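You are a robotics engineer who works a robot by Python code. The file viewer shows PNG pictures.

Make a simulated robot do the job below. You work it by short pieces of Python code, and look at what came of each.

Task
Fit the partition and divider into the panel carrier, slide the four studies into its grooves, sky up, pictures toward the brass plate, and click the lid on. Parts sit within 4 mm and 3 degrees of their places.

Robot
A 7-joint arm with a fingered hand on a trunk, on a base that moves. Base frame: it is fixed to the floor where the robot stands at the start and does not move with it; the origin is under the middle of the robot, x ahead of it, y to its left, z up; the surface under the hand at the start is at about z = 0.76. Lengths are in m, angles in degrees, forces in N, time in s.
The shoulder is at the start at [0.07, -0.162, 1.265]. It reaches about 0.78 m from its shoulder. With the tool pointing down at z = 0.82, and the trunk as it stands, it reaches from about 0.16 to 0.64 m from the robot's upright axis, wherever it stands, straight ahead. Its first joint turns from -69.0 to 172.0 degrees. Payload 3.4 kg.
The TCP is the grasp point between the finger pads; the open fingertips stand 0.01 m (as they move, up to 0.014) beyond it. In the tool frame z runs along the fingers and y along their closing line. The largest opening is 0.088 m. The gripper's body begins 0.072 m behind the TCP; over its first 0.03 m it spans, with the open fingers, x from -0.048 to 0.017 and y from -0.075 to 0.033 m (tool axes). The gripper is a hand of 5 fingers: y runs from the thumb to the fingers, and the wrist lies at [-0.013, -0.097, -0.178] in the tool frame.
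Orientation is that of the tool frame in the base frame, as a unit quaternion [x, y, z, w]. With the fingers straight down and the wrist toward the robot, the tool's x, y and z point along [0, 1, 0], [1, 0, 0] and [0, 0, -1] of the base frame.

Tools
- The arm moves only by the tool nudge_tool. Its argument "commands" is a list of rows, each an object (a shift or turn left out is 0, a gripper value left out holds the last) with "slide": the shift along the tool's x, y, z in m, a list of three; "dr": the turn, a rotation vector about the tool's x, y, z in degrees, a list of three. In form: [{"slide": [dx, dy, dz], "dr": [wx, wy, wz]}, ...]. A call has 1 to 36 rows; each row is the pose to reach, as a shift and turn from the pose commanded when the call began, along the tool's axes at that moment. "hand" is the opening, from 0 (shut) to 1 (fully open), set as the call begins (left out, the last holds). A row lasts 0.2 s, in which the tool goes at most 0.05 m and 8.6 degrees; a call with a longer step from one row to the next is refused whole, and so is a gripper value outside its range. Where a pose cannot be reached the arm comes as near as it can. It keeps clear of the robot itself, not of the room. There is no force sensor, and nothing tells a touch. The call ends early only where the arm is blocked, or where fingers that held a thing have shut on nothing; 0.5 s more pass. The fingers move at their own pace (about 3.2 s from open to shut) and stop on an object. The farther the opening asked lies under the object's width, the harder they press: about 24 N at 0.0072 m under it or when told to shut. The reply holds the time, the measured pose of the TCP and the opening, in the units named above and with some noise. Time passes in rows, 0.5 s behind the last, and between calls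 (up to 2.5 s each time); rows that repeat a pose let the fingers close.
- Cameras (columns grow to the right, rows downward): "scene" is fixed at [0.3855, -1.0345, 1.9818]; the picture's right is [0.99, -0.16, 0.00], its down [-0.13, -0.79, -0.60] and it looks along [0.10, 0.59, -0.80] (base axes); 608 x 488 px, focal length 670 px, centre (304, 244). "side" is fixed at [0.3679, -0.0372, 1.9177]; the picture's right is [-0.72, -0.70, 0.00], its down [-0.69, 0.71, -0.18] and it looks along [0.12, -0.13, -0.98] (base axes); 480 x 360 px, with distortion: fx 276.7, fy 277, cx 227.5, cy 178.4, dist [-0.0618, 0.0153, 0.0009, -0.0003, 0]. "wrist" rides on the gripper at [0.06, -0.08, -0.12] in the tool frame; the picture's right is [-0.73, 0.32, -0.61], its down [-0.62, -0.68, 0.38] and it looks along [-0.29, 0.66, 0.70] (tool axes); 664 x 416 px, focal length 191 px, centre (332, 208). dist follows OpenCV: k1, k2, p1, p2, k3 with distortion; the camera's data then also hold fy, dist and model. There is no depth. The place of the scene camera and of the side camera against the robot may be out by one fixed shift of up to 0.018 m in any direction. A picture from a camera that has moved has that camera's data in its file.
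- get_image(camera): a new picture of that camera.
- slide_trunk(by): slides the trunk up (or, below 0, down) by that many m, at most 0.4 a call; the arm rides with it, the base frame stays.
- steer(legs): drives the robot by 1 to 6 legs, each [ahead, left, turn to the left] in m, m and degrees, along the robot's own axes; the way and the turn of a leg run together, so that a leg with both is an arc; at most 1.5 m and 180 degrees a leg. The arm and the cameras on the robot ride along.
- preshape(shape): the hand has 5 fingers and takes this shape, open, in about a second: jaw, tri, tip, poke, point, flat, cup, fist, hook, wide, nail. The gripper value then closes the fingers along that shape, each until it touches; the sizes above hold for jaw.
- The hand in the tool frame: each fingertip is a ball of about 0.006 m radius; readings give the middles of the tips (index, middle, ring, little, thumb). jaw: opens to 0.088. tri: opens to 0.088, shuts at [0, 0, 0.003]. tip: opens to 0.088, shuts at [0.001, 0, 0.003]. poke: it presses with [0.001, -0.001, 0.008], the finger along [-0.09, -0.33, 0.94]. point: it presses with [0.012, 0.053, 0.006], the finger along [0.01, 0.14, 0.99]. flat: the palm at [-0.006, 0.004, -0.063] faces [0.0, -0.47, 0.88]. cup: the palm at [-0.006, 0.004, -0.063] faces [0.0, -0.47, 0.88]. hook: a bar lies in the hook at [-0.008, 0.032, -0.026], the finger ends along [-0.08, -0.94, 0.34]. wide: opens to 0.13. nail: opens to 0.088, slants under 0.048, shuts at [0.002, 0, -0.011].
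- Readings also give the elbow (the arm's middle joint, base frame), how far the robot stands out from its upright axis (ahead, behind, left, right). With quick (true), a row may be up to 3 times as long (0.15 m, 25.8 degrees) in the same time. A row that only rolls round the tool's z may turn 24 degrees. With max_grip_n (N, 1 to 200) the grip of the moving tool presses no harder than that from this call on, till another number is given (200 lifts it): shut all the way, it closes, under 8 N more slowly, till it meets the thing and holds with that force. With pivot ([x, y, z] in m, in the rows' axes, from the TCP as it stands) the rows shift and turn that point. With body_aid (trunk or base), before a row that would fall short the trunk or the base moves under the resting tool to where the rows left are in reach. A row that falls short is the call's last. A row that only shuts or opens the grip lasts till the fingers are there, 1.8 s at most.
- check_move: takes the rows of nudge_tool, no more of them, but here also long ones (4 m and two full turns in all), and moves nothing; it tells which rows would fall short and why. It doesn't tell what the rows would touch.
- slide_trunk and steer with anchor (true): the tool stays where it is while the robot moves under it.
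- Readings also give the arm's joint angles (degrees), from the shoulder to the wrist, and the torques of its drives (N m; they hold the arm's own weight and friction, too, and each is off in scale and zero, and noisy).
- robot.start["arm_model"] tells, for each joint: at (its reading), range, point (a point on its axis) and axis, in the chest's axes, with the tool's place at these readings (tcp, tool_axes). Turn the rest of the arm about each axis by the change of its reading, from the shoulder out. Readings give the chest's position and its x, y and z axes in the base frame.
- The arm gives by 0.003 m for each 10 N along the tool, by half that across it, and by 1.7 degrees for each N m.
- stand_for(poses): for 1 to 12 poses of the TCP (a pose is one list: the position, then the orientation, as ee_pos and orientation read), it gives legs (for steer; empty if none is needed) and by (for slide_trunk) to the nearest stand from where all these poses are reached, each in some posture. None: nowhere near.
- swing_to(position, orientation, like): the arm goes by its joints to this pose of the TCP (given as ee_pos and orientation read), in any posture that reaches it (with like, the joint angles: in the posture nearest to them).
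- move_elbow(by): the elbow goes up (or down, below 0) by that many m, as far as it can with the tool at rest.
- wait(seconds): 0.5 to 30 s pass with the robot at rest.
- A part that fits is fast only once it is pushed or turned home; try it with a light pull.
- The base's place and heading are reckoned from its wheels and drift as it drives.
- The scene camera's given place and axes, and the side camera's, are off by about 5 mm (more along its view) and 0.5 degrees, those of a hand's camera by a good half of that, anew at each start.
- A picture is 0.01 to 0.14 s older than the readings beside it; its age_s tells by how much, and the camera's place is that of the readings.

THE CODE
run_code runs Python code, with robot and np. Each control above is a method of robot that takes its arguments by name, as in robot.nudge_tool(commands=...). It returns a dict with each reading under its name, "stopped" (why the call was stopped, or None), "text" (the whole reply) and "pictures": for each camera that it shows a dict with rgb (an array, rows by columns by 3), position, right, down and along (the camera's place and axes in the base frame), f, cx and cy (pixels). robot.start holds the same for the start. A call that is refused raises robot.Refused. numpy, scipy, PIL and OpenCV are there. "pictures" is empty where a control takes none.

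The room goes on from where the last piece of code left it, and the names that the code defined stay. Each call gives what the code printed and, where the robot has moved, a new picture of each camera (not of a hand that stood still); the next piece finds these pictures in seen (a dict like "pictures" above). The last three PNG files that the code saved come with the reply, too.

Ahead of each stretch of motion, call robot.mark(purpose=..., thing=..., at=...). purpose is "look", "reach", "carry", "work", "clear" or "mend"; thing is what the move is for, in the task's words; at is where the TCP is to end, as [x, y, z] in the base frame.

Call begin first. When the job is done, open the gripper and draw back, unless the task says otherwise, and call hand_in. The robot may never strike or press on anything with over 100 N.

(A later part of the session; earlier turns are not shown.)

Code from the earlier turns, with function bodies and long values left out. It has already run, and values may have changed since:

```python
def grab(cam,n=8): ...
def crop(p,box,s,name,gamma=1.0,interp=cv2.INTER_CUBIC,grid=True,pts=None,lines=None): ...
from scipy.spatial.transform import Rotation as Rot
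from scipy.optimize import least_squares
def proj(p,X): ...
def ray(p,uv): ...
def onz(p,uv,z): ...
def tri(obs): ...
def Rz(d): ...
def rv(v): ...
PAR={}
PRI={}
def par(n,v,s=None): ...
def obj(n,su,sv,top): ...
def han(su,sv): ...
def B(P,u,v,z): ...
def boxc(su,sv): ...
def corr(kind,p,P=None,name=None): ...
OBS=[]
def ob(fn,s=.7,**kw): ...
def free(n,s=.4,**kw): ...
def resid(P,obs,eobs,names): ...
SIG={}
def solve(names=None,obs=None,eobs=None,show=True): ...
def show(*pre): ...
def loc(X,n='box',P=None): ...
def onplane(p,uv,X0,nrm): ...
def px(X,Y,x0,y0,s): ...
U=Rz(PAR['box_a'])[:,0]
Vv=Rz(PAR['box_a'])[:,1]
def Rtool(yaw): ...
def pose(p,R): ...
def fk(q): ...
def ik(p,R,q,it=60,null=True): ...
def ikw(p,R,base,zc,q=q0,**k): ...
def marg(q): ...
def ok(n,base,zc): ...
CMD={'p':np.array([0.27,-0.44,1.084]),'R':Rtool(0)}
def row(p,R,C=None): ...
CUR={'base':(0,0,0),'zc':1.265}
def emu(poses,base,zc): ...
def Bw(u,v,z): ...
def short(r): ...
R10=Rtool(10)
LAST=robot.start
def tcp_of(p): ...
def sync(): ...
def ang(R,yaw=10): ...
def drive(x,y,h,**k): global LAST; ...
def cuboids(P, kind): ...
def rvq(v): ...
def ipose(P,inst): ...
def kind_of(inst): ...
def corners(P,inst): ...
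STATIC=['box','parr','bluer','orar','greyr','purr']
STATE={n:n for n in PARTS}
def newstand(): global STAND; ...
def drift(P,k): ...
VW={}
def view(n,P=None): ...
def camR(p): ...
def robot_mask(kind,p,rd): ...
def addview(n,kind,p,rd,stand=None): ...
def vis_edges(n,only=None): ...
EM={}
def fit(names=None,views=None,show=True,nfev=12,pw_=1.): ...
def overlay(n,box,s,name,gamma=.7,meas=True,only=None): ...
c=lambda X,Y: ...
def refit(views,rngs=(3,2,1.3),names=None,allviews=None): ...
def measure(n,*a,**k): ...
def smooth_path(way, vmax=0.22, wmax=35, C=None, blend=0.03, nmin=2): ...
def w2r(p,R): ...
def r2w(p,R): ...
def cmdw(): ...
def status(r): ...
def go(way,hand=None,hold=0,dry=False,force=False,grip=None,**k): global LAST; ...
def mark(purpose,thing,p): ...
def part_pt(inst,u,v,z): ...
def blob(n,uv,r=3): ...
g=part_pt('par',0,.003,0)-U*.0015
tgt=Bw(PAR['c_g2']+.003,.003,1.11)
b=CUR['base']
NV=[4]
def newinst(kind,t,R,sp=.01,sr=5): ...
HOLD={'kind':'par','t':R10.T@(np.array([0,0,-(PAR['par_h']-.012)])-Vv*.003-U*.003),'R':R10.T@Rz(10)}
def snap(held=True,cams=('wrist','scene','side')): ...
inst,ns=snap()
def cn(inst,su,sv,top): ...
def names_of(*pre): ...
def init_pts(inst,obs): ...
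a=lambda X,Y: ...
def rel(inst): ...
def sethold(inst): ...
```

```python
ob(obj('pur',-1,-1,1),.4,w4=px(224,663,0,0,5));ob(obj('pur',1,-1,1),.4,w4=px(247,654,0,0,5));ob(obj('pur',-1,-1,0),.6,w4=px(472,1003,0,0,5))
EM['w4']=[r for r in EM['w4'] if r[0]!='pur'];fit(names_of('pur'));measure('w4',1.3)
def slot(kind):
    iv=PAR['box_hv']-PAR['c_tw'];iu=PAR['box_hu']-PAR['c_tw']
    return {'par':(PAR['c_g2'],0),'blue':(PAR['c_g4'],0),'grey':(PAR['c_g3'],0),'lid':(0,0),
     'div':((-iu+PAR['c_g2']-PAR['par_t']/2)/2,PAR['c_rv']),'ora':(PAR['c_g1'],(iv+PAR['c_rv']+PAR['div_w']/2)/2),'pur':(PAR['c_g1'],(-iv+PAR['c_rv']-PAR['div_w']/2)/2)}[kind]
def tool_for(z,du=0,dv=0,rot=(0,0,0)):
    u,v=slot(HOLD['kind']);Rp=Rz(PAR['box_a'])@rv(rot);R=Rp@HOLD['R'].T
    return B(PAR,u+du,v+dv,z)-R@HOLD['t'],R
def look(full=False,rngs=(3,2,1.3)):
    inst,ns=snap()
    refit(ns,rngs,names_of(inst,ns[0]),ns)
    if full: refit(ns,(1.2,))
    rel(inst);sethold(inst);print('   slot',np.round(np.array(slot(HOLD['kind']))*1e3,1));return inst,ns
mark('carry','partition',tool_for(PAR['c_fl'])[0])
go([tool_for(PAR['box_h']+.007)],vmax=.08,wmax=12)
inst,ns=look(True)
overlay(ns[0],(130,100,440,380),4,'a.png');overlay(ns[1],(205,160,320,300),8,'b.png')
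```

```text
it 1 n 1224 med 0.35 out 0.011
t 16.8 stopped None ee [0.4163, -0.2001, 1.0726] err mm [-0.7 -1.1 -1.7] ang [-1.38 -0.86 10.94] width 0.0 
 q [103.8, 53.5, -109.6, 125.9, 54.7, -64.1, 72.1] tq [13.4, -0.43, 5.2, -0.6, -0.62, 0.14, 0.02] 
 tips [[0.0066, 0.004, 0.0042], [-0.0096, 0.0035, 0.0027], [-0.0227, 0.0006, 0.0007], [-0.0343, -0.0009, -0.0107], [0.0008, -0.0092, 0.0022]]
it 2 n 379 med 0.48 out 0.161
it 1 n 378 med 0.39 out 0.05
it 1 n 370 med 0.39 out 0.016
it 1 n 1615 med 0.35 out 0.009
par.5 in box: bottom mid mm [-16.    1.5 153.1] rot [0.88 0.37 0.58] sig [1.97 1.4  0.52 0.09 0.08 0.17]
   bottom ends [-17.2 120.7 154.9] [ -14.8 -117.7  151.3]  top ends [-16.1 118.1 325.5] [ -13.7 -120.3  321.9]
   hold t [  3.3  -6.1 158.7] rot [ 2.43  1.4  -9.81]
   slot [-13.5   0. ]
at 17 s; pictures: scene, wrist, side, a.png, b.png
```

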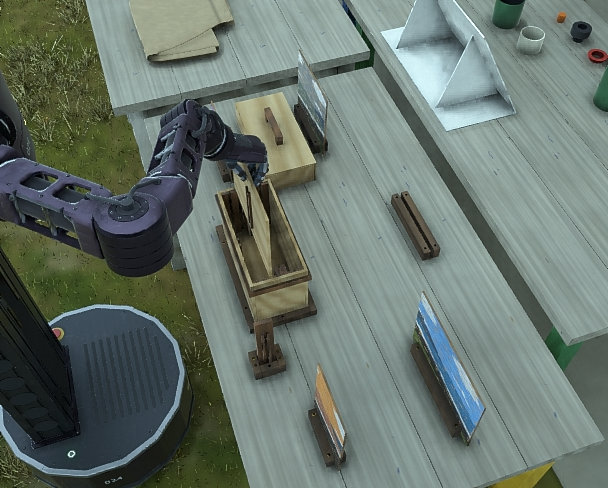

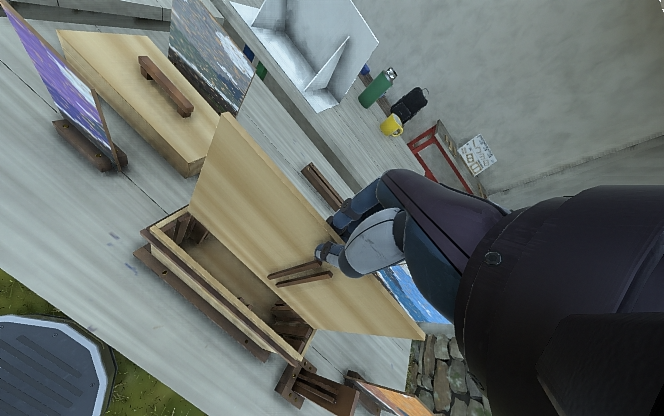

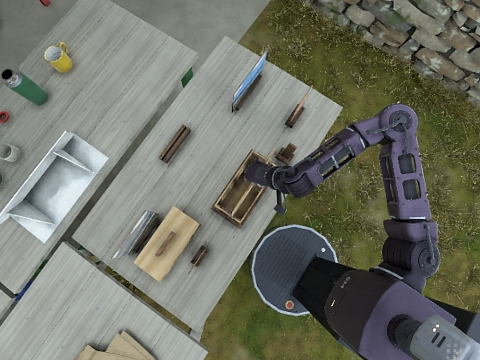

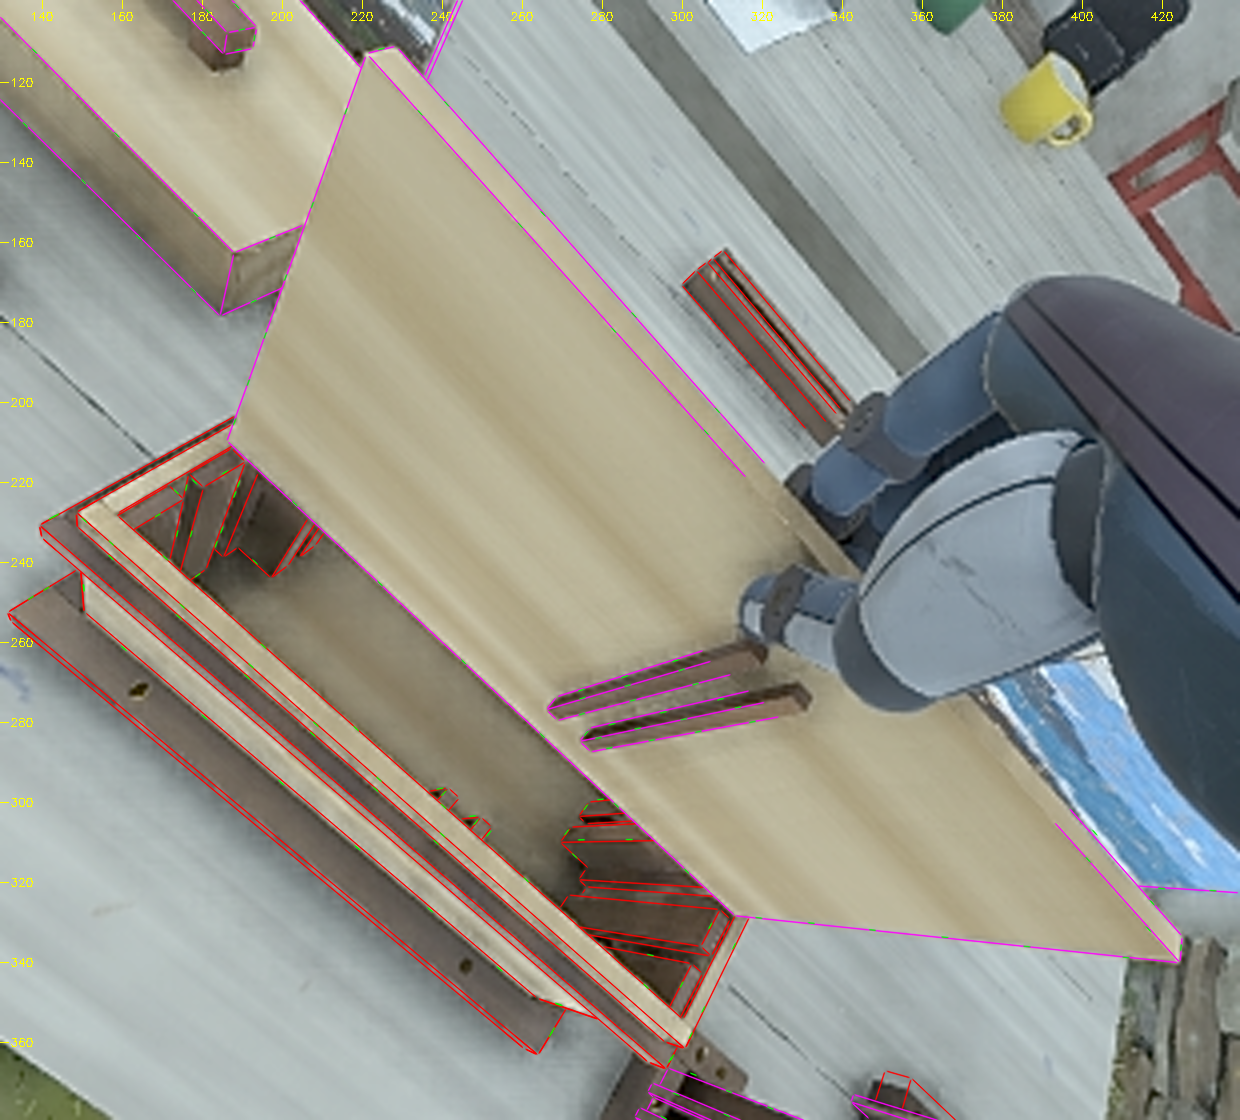

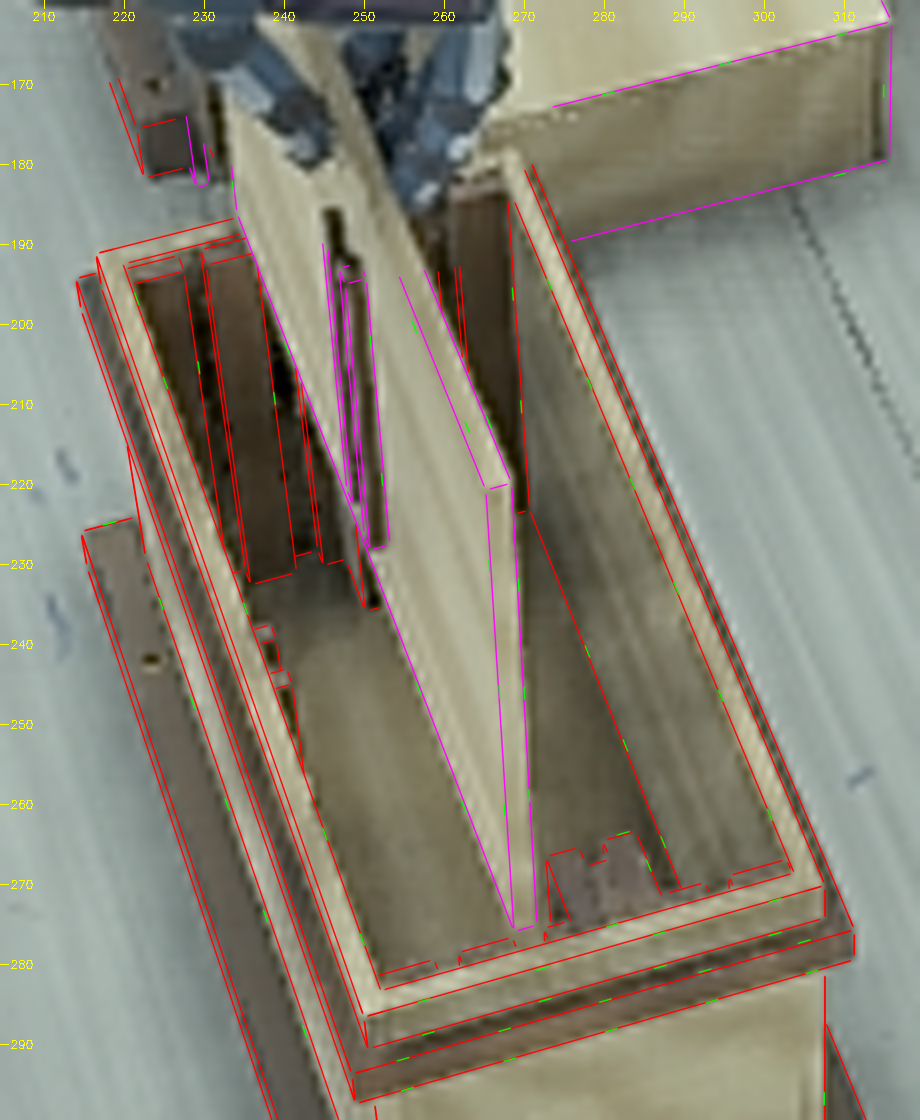

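```python
go([tool_for(PAR['box_h']+.002)],vmax=.03,wmax=5)
inst,ns=look()
overlay(ns[0],(160,190,340,350),6,'a.png');overlay(ns[1],(215,175,300,295),9,'b.png')
```

```text
t 18.0 stopped None ee [0.4175, -0.1987, 1.0702] err mm [-0.7 -0.8  0.2] ang [-2.32 -1.34  9.95] width 0.0 
 q [103.1, 52.5, -109.7, 125.9, 52.8, -65.3, 73.8] tq [12.82, -0.95, 4.89, -0.84, -0.65, 0.21, 0.01] 
 tips [[0.0058, 0.0036, 0.0038], [-0.0093, 0.0029, 0.0018], [-0.023, 0.0, 0.001], [-0.0353, 0.0002, -0.0107], [0.0008, -0.0092, 0.0022]]
it 1 n 377 med 0.42 out 0.133
it 1 n 371 med 0.36 out 0.027
it 1 n 364 med 0.35 out 0.008
par.6 in box: bottom mid mm [-13.    0.9 149.6] rot [ 0.12 -0.03 -0.15] sig [0.11 0.16 0.21 0.08 0.06 0.05]
   bottom ends [-12.7 120.1 149.8] [ -13.3 -118.3  149.3]  top ends [-12.8 119.7 320.5] [ -13.4 -118.7  320. ]
   hold t [  4.   -5.4 157.9] rot [ 2.55  1.36 -9.96]
   slot [-13.5   0. ]
at 18 s; pictures: scene, wrist, side, a.png, b.png
```

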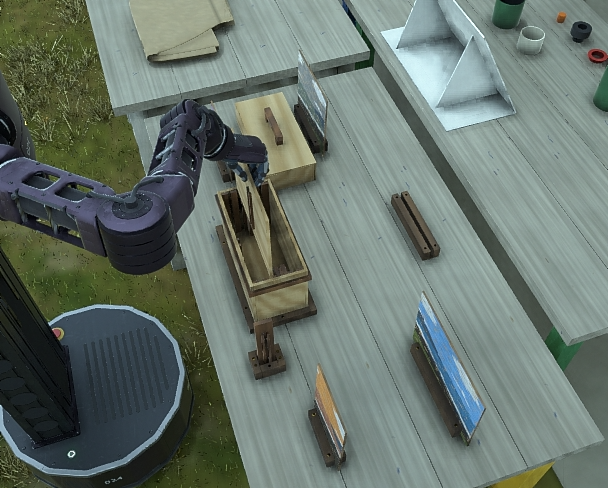

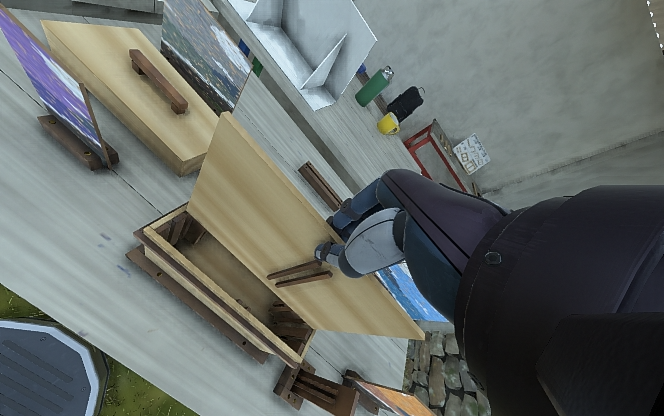

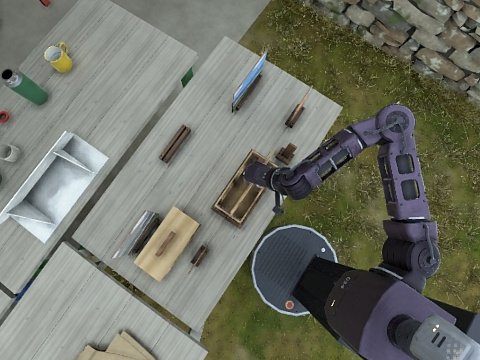

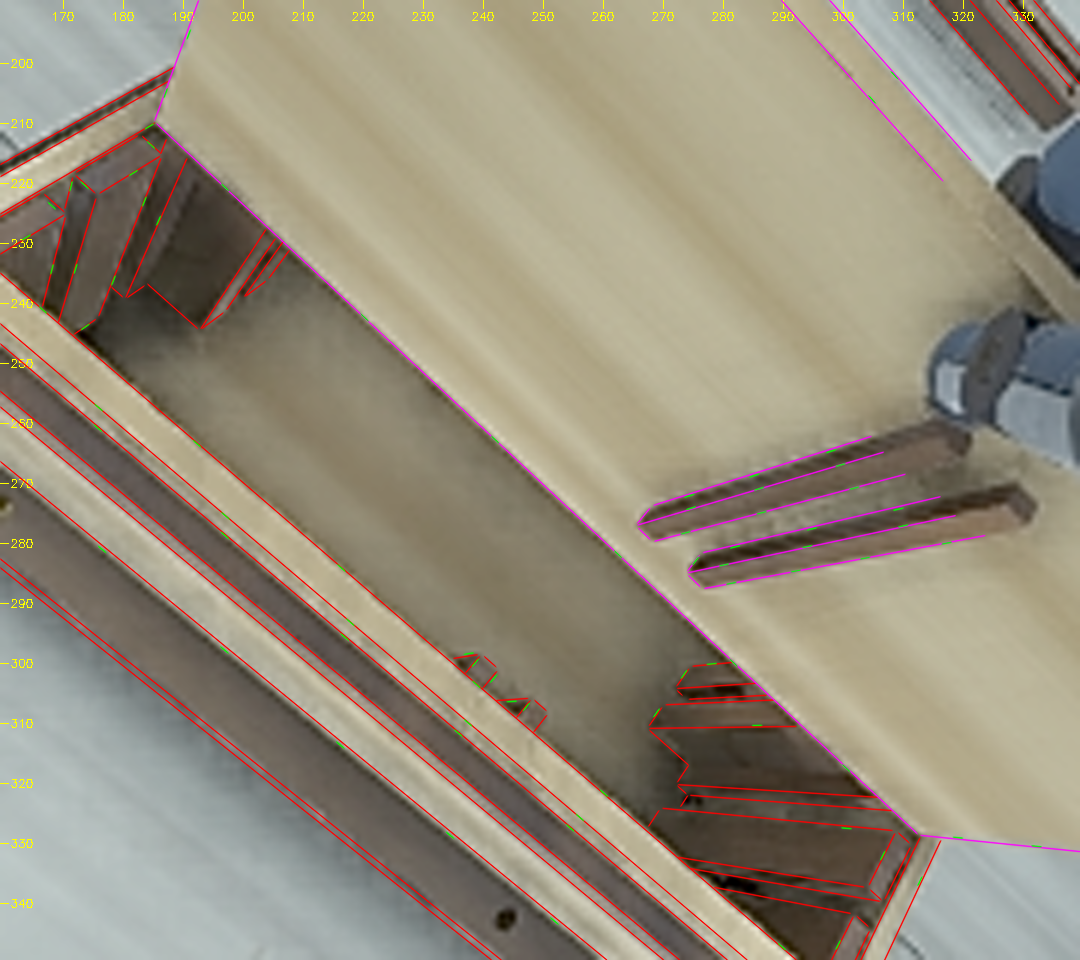

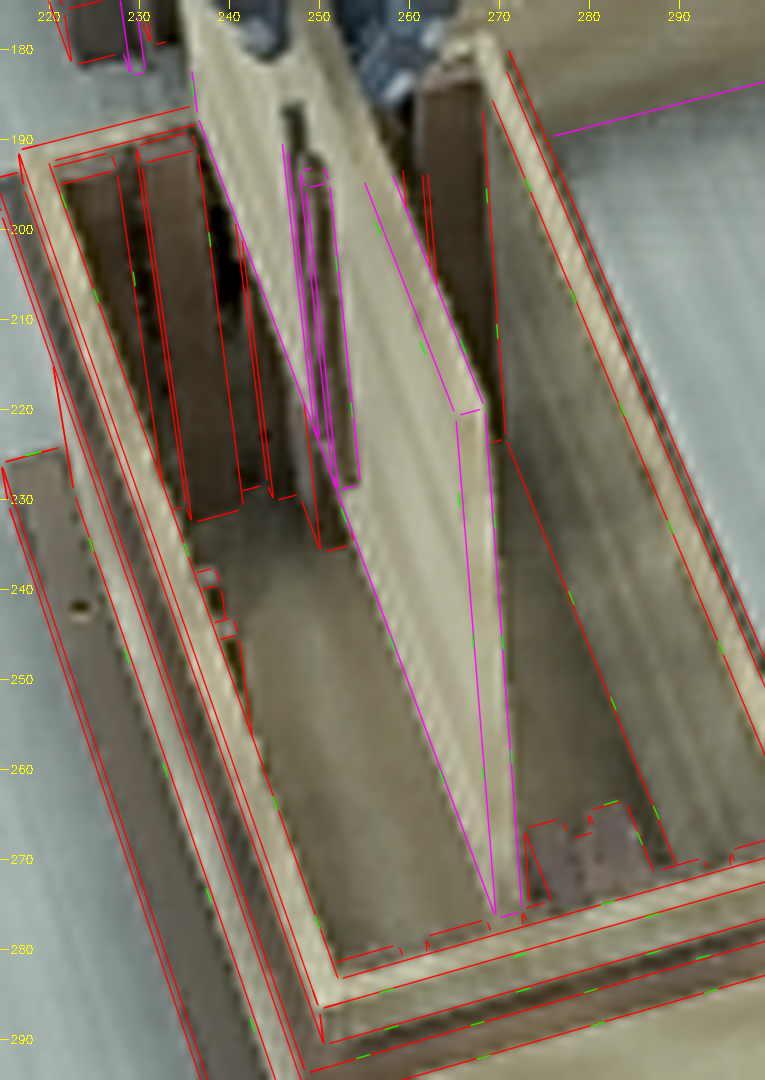

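```python
go([tool_for(PAR['box_h']+.001),tool_for(PAR['box_h']-.010)],vmax=.02,wmax=5,blend=0)
inst,ns=look()
overlay(ns[0],(160,190,340,350),6,'a.png')
```

```text
t 19.7 stopped None ee [0.417, -0.1991, 1.0571] err mm [-0.9 -0.6 -0.1] ang [-2.4  -1.42  9.95] width 0.0 
 q [101.1, 52.4, -110.1, 125.8, 50.3, -64.8, 74.8] tq [12.78, -0.9, 5.11, -0.59, -0.54, 0.23, -0.02] 
 tips [[0.0058, 0.0036, 0.0038], [-0.0088, 0.0024, 0.0019], [-0.023, 0.0, 0.001], [-0.0353, 0.0002, -0.0107], [0.0008, -0.0092, 0.0022]]
it 1 n 385 med 0.42 out 0.127
it 1 n 384 med 0.36 out 0.036
it 1 n 376 med 0.34 out 0.011
par.7 in box: bottom mid mm [-14.1   0.7 137. ] rot [ 0.04  0.09 -0.25] sig [0.11 0.16 0.19 0.08 0.06 0.05]
   bottom ends [-13.5 119.9 137.1] [ -14.6 -118.5  136.9]  top ends [-13.3 119.8 307.7] [ -14.3 -118.6  307.5]
   hold t [  4.8  -5.7 157.7] rot [  2.59   1.45 -10.21]
   slot [-13.5   0. ]
at 20 s; pictures: scene, wrist, side, a.png
```

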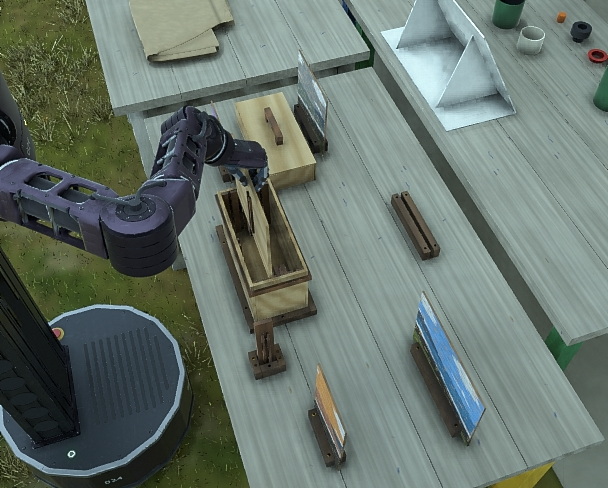

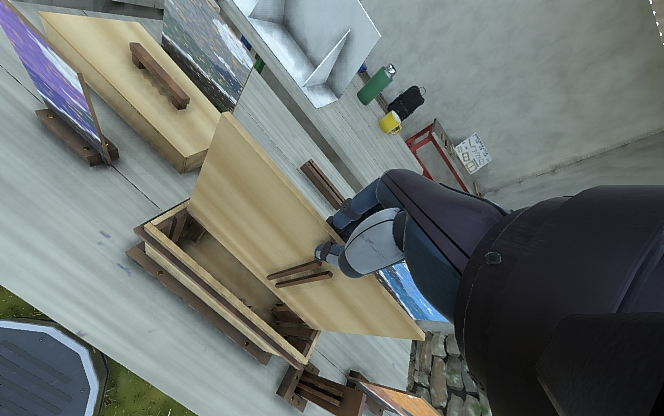

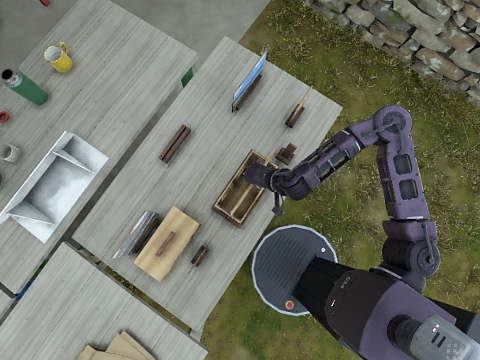

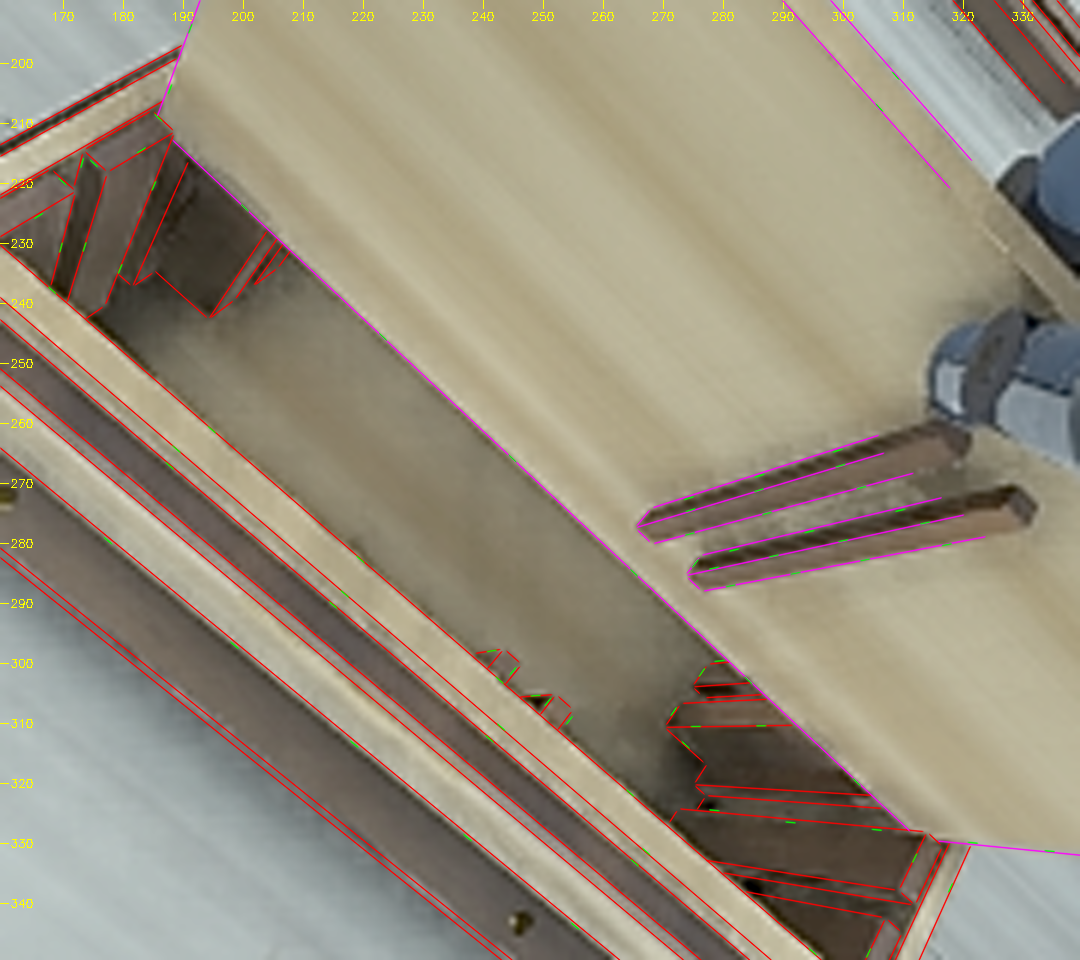

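```python
go([tool_for(.12),tool_for(.006)],vmax=.06,wmax=5,blend=0)
inst,ns=look(True)
show('zt','box','c_')
overlay(ns[0],(100,100,440,416),4,'a.png');overlay(ns[1],(205,160,320,300),8,'b.png')
```

```text
t 22.7 stopped None ee [0.4185, -0.1999, 0.9265] err mm [ 0.3 -0.8  0.3] ang [-2.32 -1.34 10.36] width 0.0 
 q [82.6, 48.1, -115.5, 116.4, 27.2, -56.4, 84.6] tq [13.28, 1.17, 4.6, 0.84, -0.66, 0.09, 0.03] 
 tips [[0.0058, 0.0036, 0.0038], [-0.0088, 0.0024, 0.0019], [-0.023, 0.0, 0.001], [-0.0353, 0.0002, -0.0107], [0.0008, -0.0092, 0.0022]]
it 1 n 375 med 0.51 out 0.131
it 1 n 366 med 0.46 out 0.044
it 1 n 360 med 0.45 out 0.033
it 1 n 2706 med 0.34 out 0.011
par.8 in box: bottom mid mm [-15.5   0.9   6.5] rot [0.13 0.87 0.15] sig [2.03 1.37 0.5  0.24 0.4  0.26]
   bottom ends [-15.9 120.2   6.7] [ -15.2 -118.5    6.2]  top ends [-13.3 119.8 178.1] [ -12.6 -118.9  177.6]
   hold t [  6.   -7.5 158.6] rot [  2.8    2.3  -10.02]
   slot [-13.7   0. ]
zt=0.7609(0.0017)
box_x=0.4289(0.0018) box_y=-0.2054(0.0013) box_a=10.0323(0.1568) box_hu=0.0577(0.0001) box_hv=0.1265(0.0002) box_h=0.1476(0.0004)
c_tw=0.0059(0.0000) c_pw=0.0150(0.0001) c_ph=0.0176(0.0003) c_lw=0.0058(0.0000) c_l1=0.0140(0.0001) c_l2=0.0270(0.0002) c_pd=0.0057(0.0001) c_pz=0.0020(0.0001) c_g1=-0.0341(0.0001) c_g2=-0.0137(0.0001) c_g3=0.0084(0.0001) c_g4=0.0341(0.0002) c_w1=0.0059(0.0001) c_w2=0.0080(0.0003) c_mw=0.0114(0.0001) c_mv=0.0951(0.0002) c_md=0.0059(0.0005) c_rv=-0.0151(0.0001) c_rg=0.0096(0.0002) c_rw=0.0050(0.0001) c_rd=0.0049(0.0001) c_fl=0.0078(0.0005)
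at 23 s; pictures: scene, wrist, side, a.png, b.png
```

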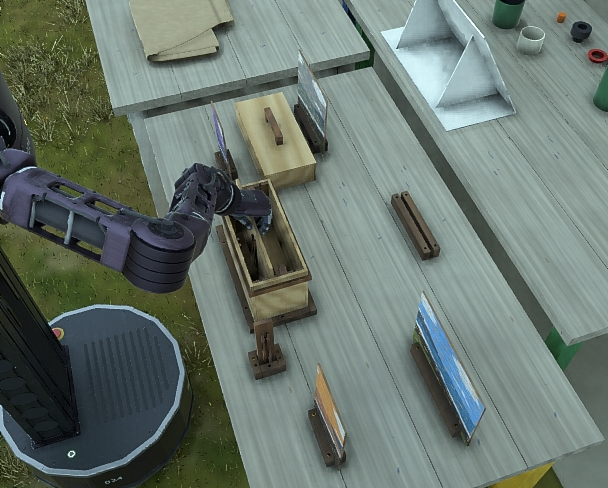

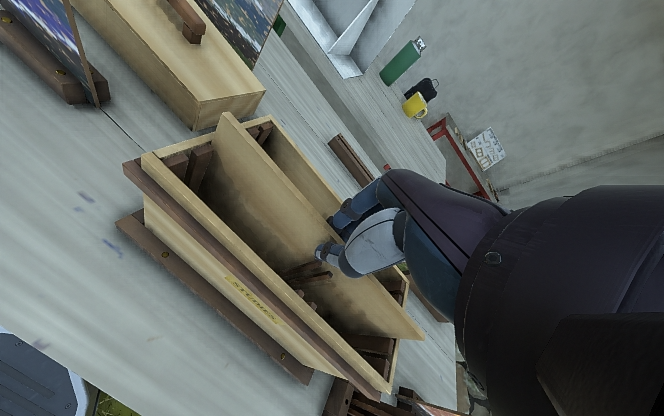

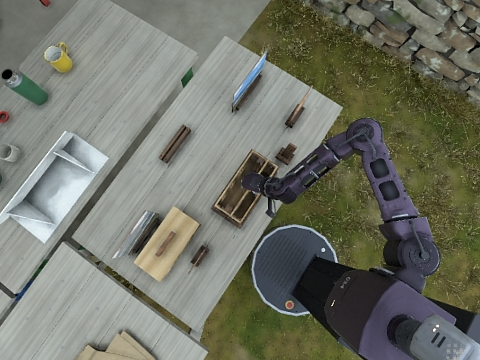

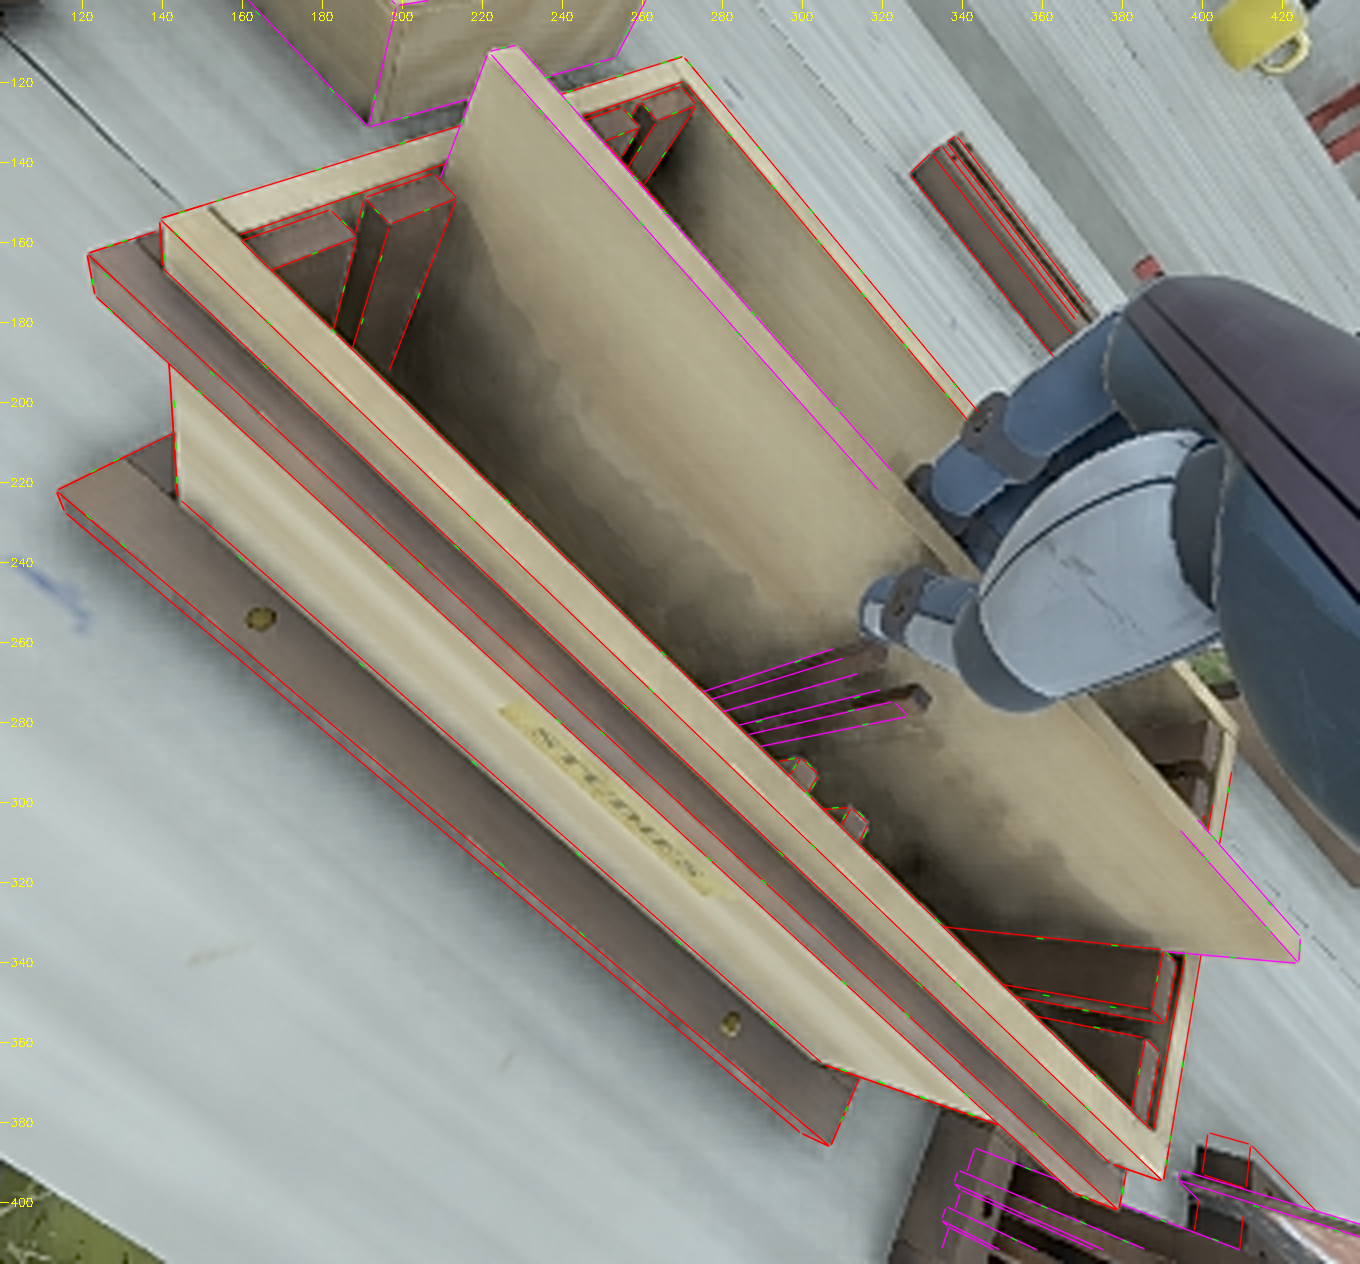

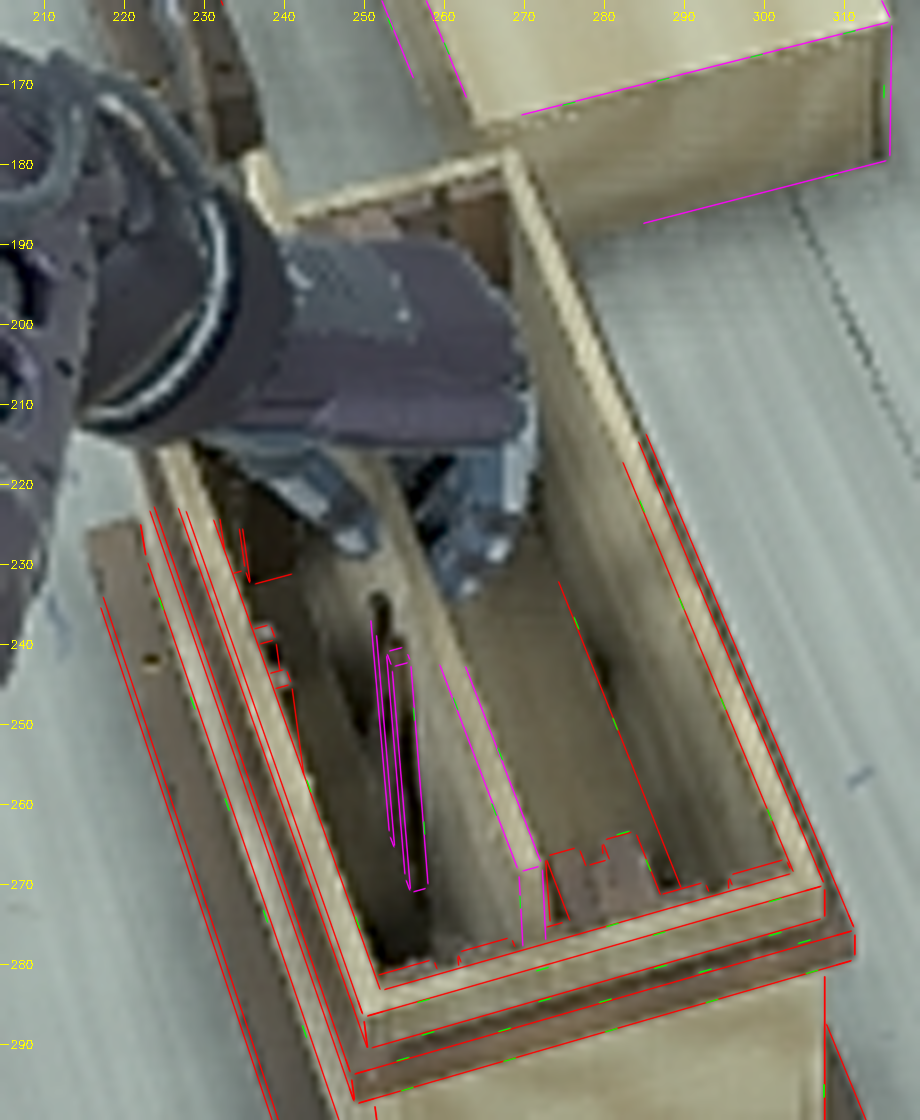

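```python
def force(ref,r=None):
    r=r or LAST;P_,R_,ps,ax=fk(np.array(r['joint angles']));J=np.cross(ax,P_-ps)
    d=np.array(r['joint torques'])-np.array(ref['joint torques']);F=-np.linalg.lstsq(J,d,rcond=None)[0]
    print('   force on hand (chest axes)',np.round(F,1));return F
ref=LAST;p0,Rr=cmdw()
mark('work','partition',p0-[0,0,.005])
go([(p0-[0,0,.005],Rr)],vmax=.02);force(ref)
inst,ns=look()
```

```text
t 23.6 stopped None ee [0.4182, -0.1988, 0.9259] err mm [-0.   0.3  4.7] ang [-2.24 -1.43 10.62] width 0.0 
 q [82.2, 47.9, -115.4, 115.9, 27.0, -56.2, 84.6] tq [9.87, 1.22, 2.64, -0.28, -0.18, -0.01, -0.05] 
 tips [[0.0058, 0.0036, 0.0038], [-0.0088, 0.0024, 0.0019], [-0.023, 0.0, 0.001], [-0.0353, 0.0002, -0.0107], [0.0008, -0.0092, 0.0022]]
   force on hand (chest axes) [-2.6 -0.4  9.7]
it 2 n 374 med 0.45 out 0.15
it 1 n 359 med 0.39 out 0.033
it 1 n 356 med 0.38 out 0.022
par.9 in box: bottom mid mm [-15.9   0.9  -0.4] rot [0.13 1.13 0.1 ] sig [0.95 0.47 0.36 0.28 0.41 0.21]
   bottom ends [-16.1 120.2  -0.1] [ -15.7 -118.5   -0.7]  top ends [-12.7 119.9 171.2] [ -12.3 -118.9  170.7]
   hold t [  6.2  -7.9 160.5] rot [  2.83   2.57 -10.06]
   slot [-13.7   0. ]
at 24 s; pictures: scene, wrist, side
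```

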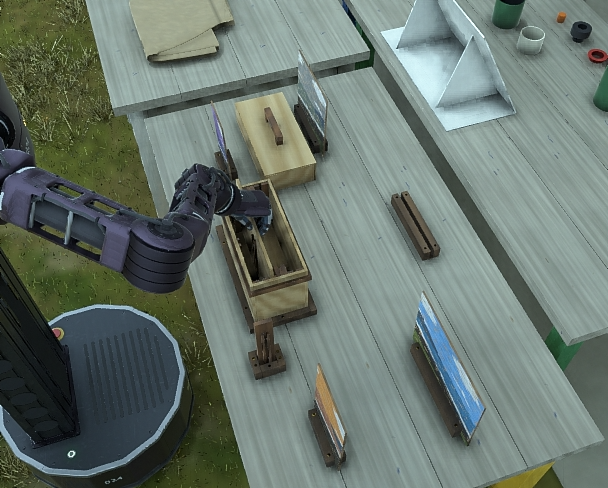

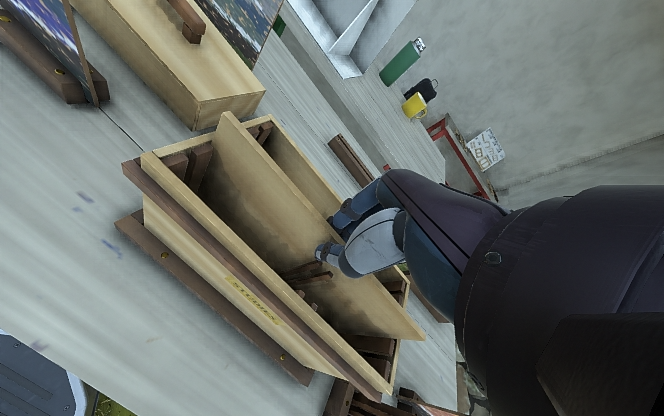

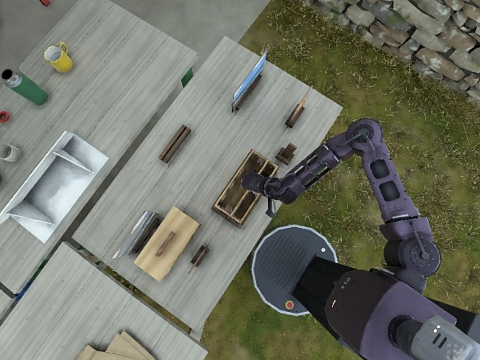

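```python
def sethold(inst,n=None):
    p,R=cmdw();t,Rp=ipose(PAR,inst);HOLD.update(kind=kind_of(inst),t=R.T@(t-p),R=R.T@Rp)
    q=view('w'+inst.split('.')[1]);HOLD.update(ct=q['R'].T@(t-q['position']),cR=q['R'].T@Rp)
    print('   hold t',np.round(HOLD['t']*1e3,1),'rot',np.round(np.degrees(Rot.from_matrix(Rtool(0)@HOLD['R']).as_rotvec()),2))
def snap(held=True,cams=('wrist','scene','side'),guess=None):
    inst=None;ns=[]
    for c in cams:
        n={'wrist':'w','scene':'sc','side':'sd'}[c]+str(NV[0]);addview(n,c,grab(c,10 if c=='wrist' else 3),LAST);ns.append(n)
    if held and HOLD:
        if guess is not None: g_=guess
        elif 'ct' in HOLD: q=view(ns[0]);g_=(q['position']+q['R']@HOLD['ct'],q['R']@HOLD['cR'])
        else: p,R=cmdw();g_=(p+R@HOLD['t'],R@HOLD['R'])
        inst=newinst(HOLD['kind'],*g_)
        for n in ns: VW[n]['insts']=STATIC+list(STATE.values())
    VW[ns[0]]['cmd']=dict(CMD);NV[0]+=1
    return inst,ns
def drop_views(*ns):
    for n in ns:
        VW.pop(n,None);EM.pop(n,None)
    OBS[:]=[o for o in OBS if o[0] in VW]
    used=set(i for v in VW.values() for i in v['insts'])|set(STATE.values())
    for k in list(PAR):
        pre=k.rsplit('_',1)[0]
        if pre in ns or ('.' in pre and pre not in used): PAR.pop(k);PRI.pop(k,None)
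sethold('par.8')
mark('work','partition',p0+[0,0,.004])
go([(p0+[0,0,.004],Rr)],vmax=.02);force(ref)
inst,ns=look();drop_views('w9','sc9','sd9')
```

```text
hold t [  5.8  -7.4 153.6] rot [  2.8    2.3  -10.02]
t 24.9 stopped None ee [0.4169, -0.199, 0.9291] err mm [-1.3  0.1 -1.1] ang [-2.23 -1.27 10.46] width 0.0 
 q [82.9, 48.3, -115.1, 116.7, 28.0, -56.7, 84.0] tq [15.01, 0.23, 5.11, 0.73, -0.81, -0.01, 0.04] 
 tips [[0.0058, 0.0036, 0.0038], [-0.0088, 0.0024, 0.0019], [-0.0218, 0.0002, -0.0005], [-0.0353, 0.0002, -0.0107], [0.0008, -0.0092, 0.0022]]
   force on hand (chest axes) [-1.8 -1.2 -1.5]
it 1 n 376 med 0.44 out 0.104
it 1 n 373 med 0.36 out 0.021
it 1 n 366 med 0.34 out 0.016
par.10 in box: bottom mid mm [-14.7  -0.8  10.2] rot [-0.33  0.64  0.06] sig [0.47 0.32 0.24 0.2  0.21 0.16]
   bottom ends [-14.8 118.6   9.6] [ -14.5 -120.2   10.9]  top ends [-12.9 119.6 181. ] [ -12.6 -119.2  182.3]
   hold t [  4.2  -6.9 158.9] rot [  2.33   2.12 -10.1 ]
   slot [-13.7   0. ]
at 25 s; pictures: scene, wrist, side
```

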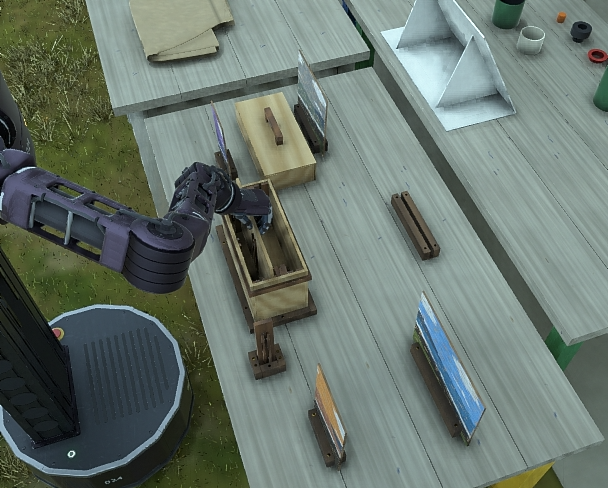

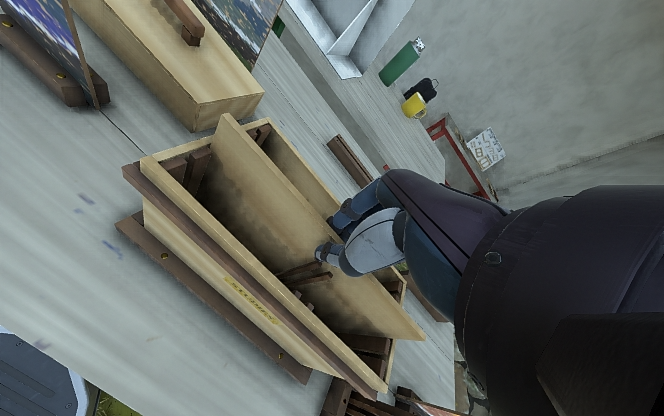

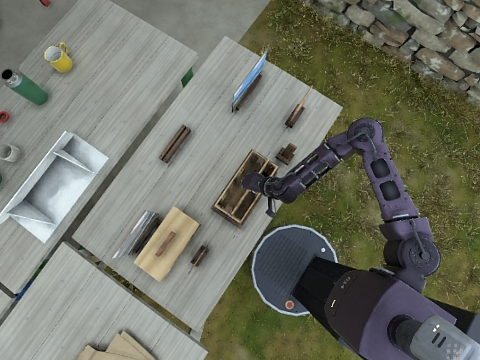

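```python
mark('work','partition',p0-[0,0,.012])
go([(p0-[0,0,.012]-U*.0005,Rr)],vmax=.02,hold=1);force(ref)
inst,ns=look()
```

```text
t 26.7 stopped None ee [0.4173, -0.1999, 0.9231] err mm [-0.4 -0.7  8.9] ang [-2.28 -1.92 10.52] width 0.0 
 q [81.4, 48.0, -114.8, 115.5, 26.3, -56.0, 84.5] tq [4.73, 0.53, -0.43, -0.27, 0.71, -0.12, -0.05] 
 tips [[0.0058, 0.0036, 0.0038], [-0.0085, 0.0016, 0.0024], [-0.0228, -0.0004, -0.0005], [-0.0353, 0.0002, -0.0107], [-0.0002, -0.0091, 0.0018]]
   force on hand (chest axes) [-2.3 -2.1 21.1]
it 2 n 366 med 0.42 out 0.112
it 1 n 368 med 0.37 out 0.03
it 1 n 365 med 0.37 out 0.014
par.11 in box: bottom mid mm [-16.   -0.1   6.1] rot [0.07 1.14 0.03] sig [0.84 0.37 0.3  0.24 0.37 0.21]
   bottom ends [-16.1 119.3   6.2] [ -16.  -119.5    5.9]  top ends [-12.7 119.1 177.6] [ -12.5 -119.7  177.3]
   hold t [  4.5  -7.4 147.1] rot [  2.76   2.58 -10.13]
   slot [-13.7   0. ]
at 27 s; pictures: scene, wrist, side
```

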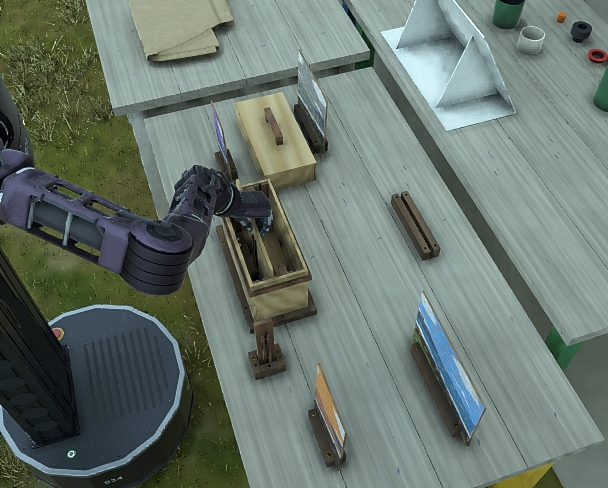

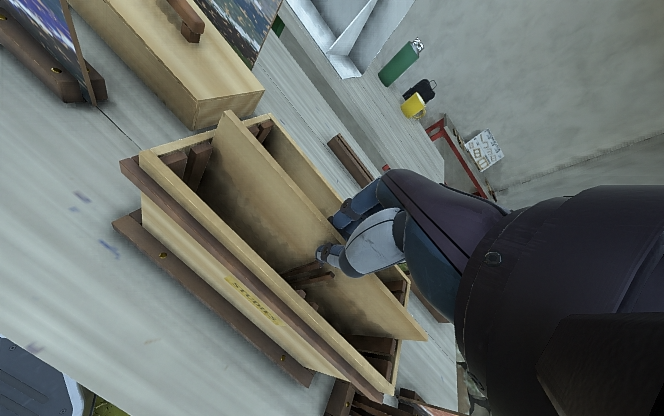

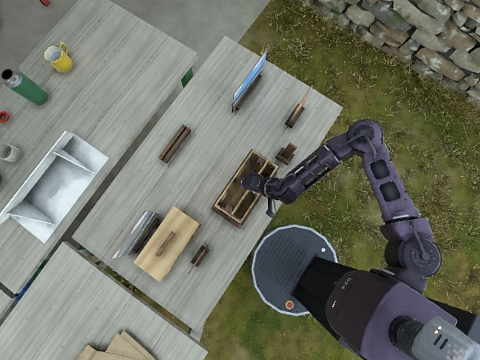

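```python
mark('work','partition',p0+[0,0,.002])
go([(p0+[0,0,.002]-U*.0005,Rr)],vmax=.025);force(ref)
inst,ns=look()
```

```text
t 28.0 stopped None ee [0.4172, -0.1996, 0.9269] err mm [-0.5 -0.4 -1.3] ang [-2.23 -1.27 10.36] width 0.0 
 q [82.1, 48.3, -114.4, 116.6, 27.7, -56.9, 83.8] tq [14.56, 1.16, 4.71, 0.86, -0.62, -0.03, -0.02] 
 tips [[0.0055, 0.0043, 0.0047], [-0.0109, 0.0021, 0.003], [-0.0234, 0.0014, -0.0004], [-0.0353, 0.0002, -0.0107], [-0.0003, -0.009, 0.0014]]
   force on hand (chest axes) [ 0.3  0.5 -2.4]
it 1 n 375 med 0.39 out 0.091
it 1 n 379 med 0.36 out 0.026
it 1 n 373 med 0.34 out 0.011
par.12 in box: bottom mid mm [-14.9  -0.5   9.9] rot [-0.1   0.7   0.06] sig [0.5  0.31 0.24 0.2  0.23 0.16]
   bottom ends [-15.  118.9   9.7] [ -14.7 -119.9   10.2]  top ends [-12.9 119.2 181.1] [ -12.6 -119.6  181.6]
   hold t [  4.4  -6.5 157.2] rot [  2.55   2.16 -10.1 ]
   slot [-13.7   0. ]
at 28 s; pictures: scene, wrist, side
```

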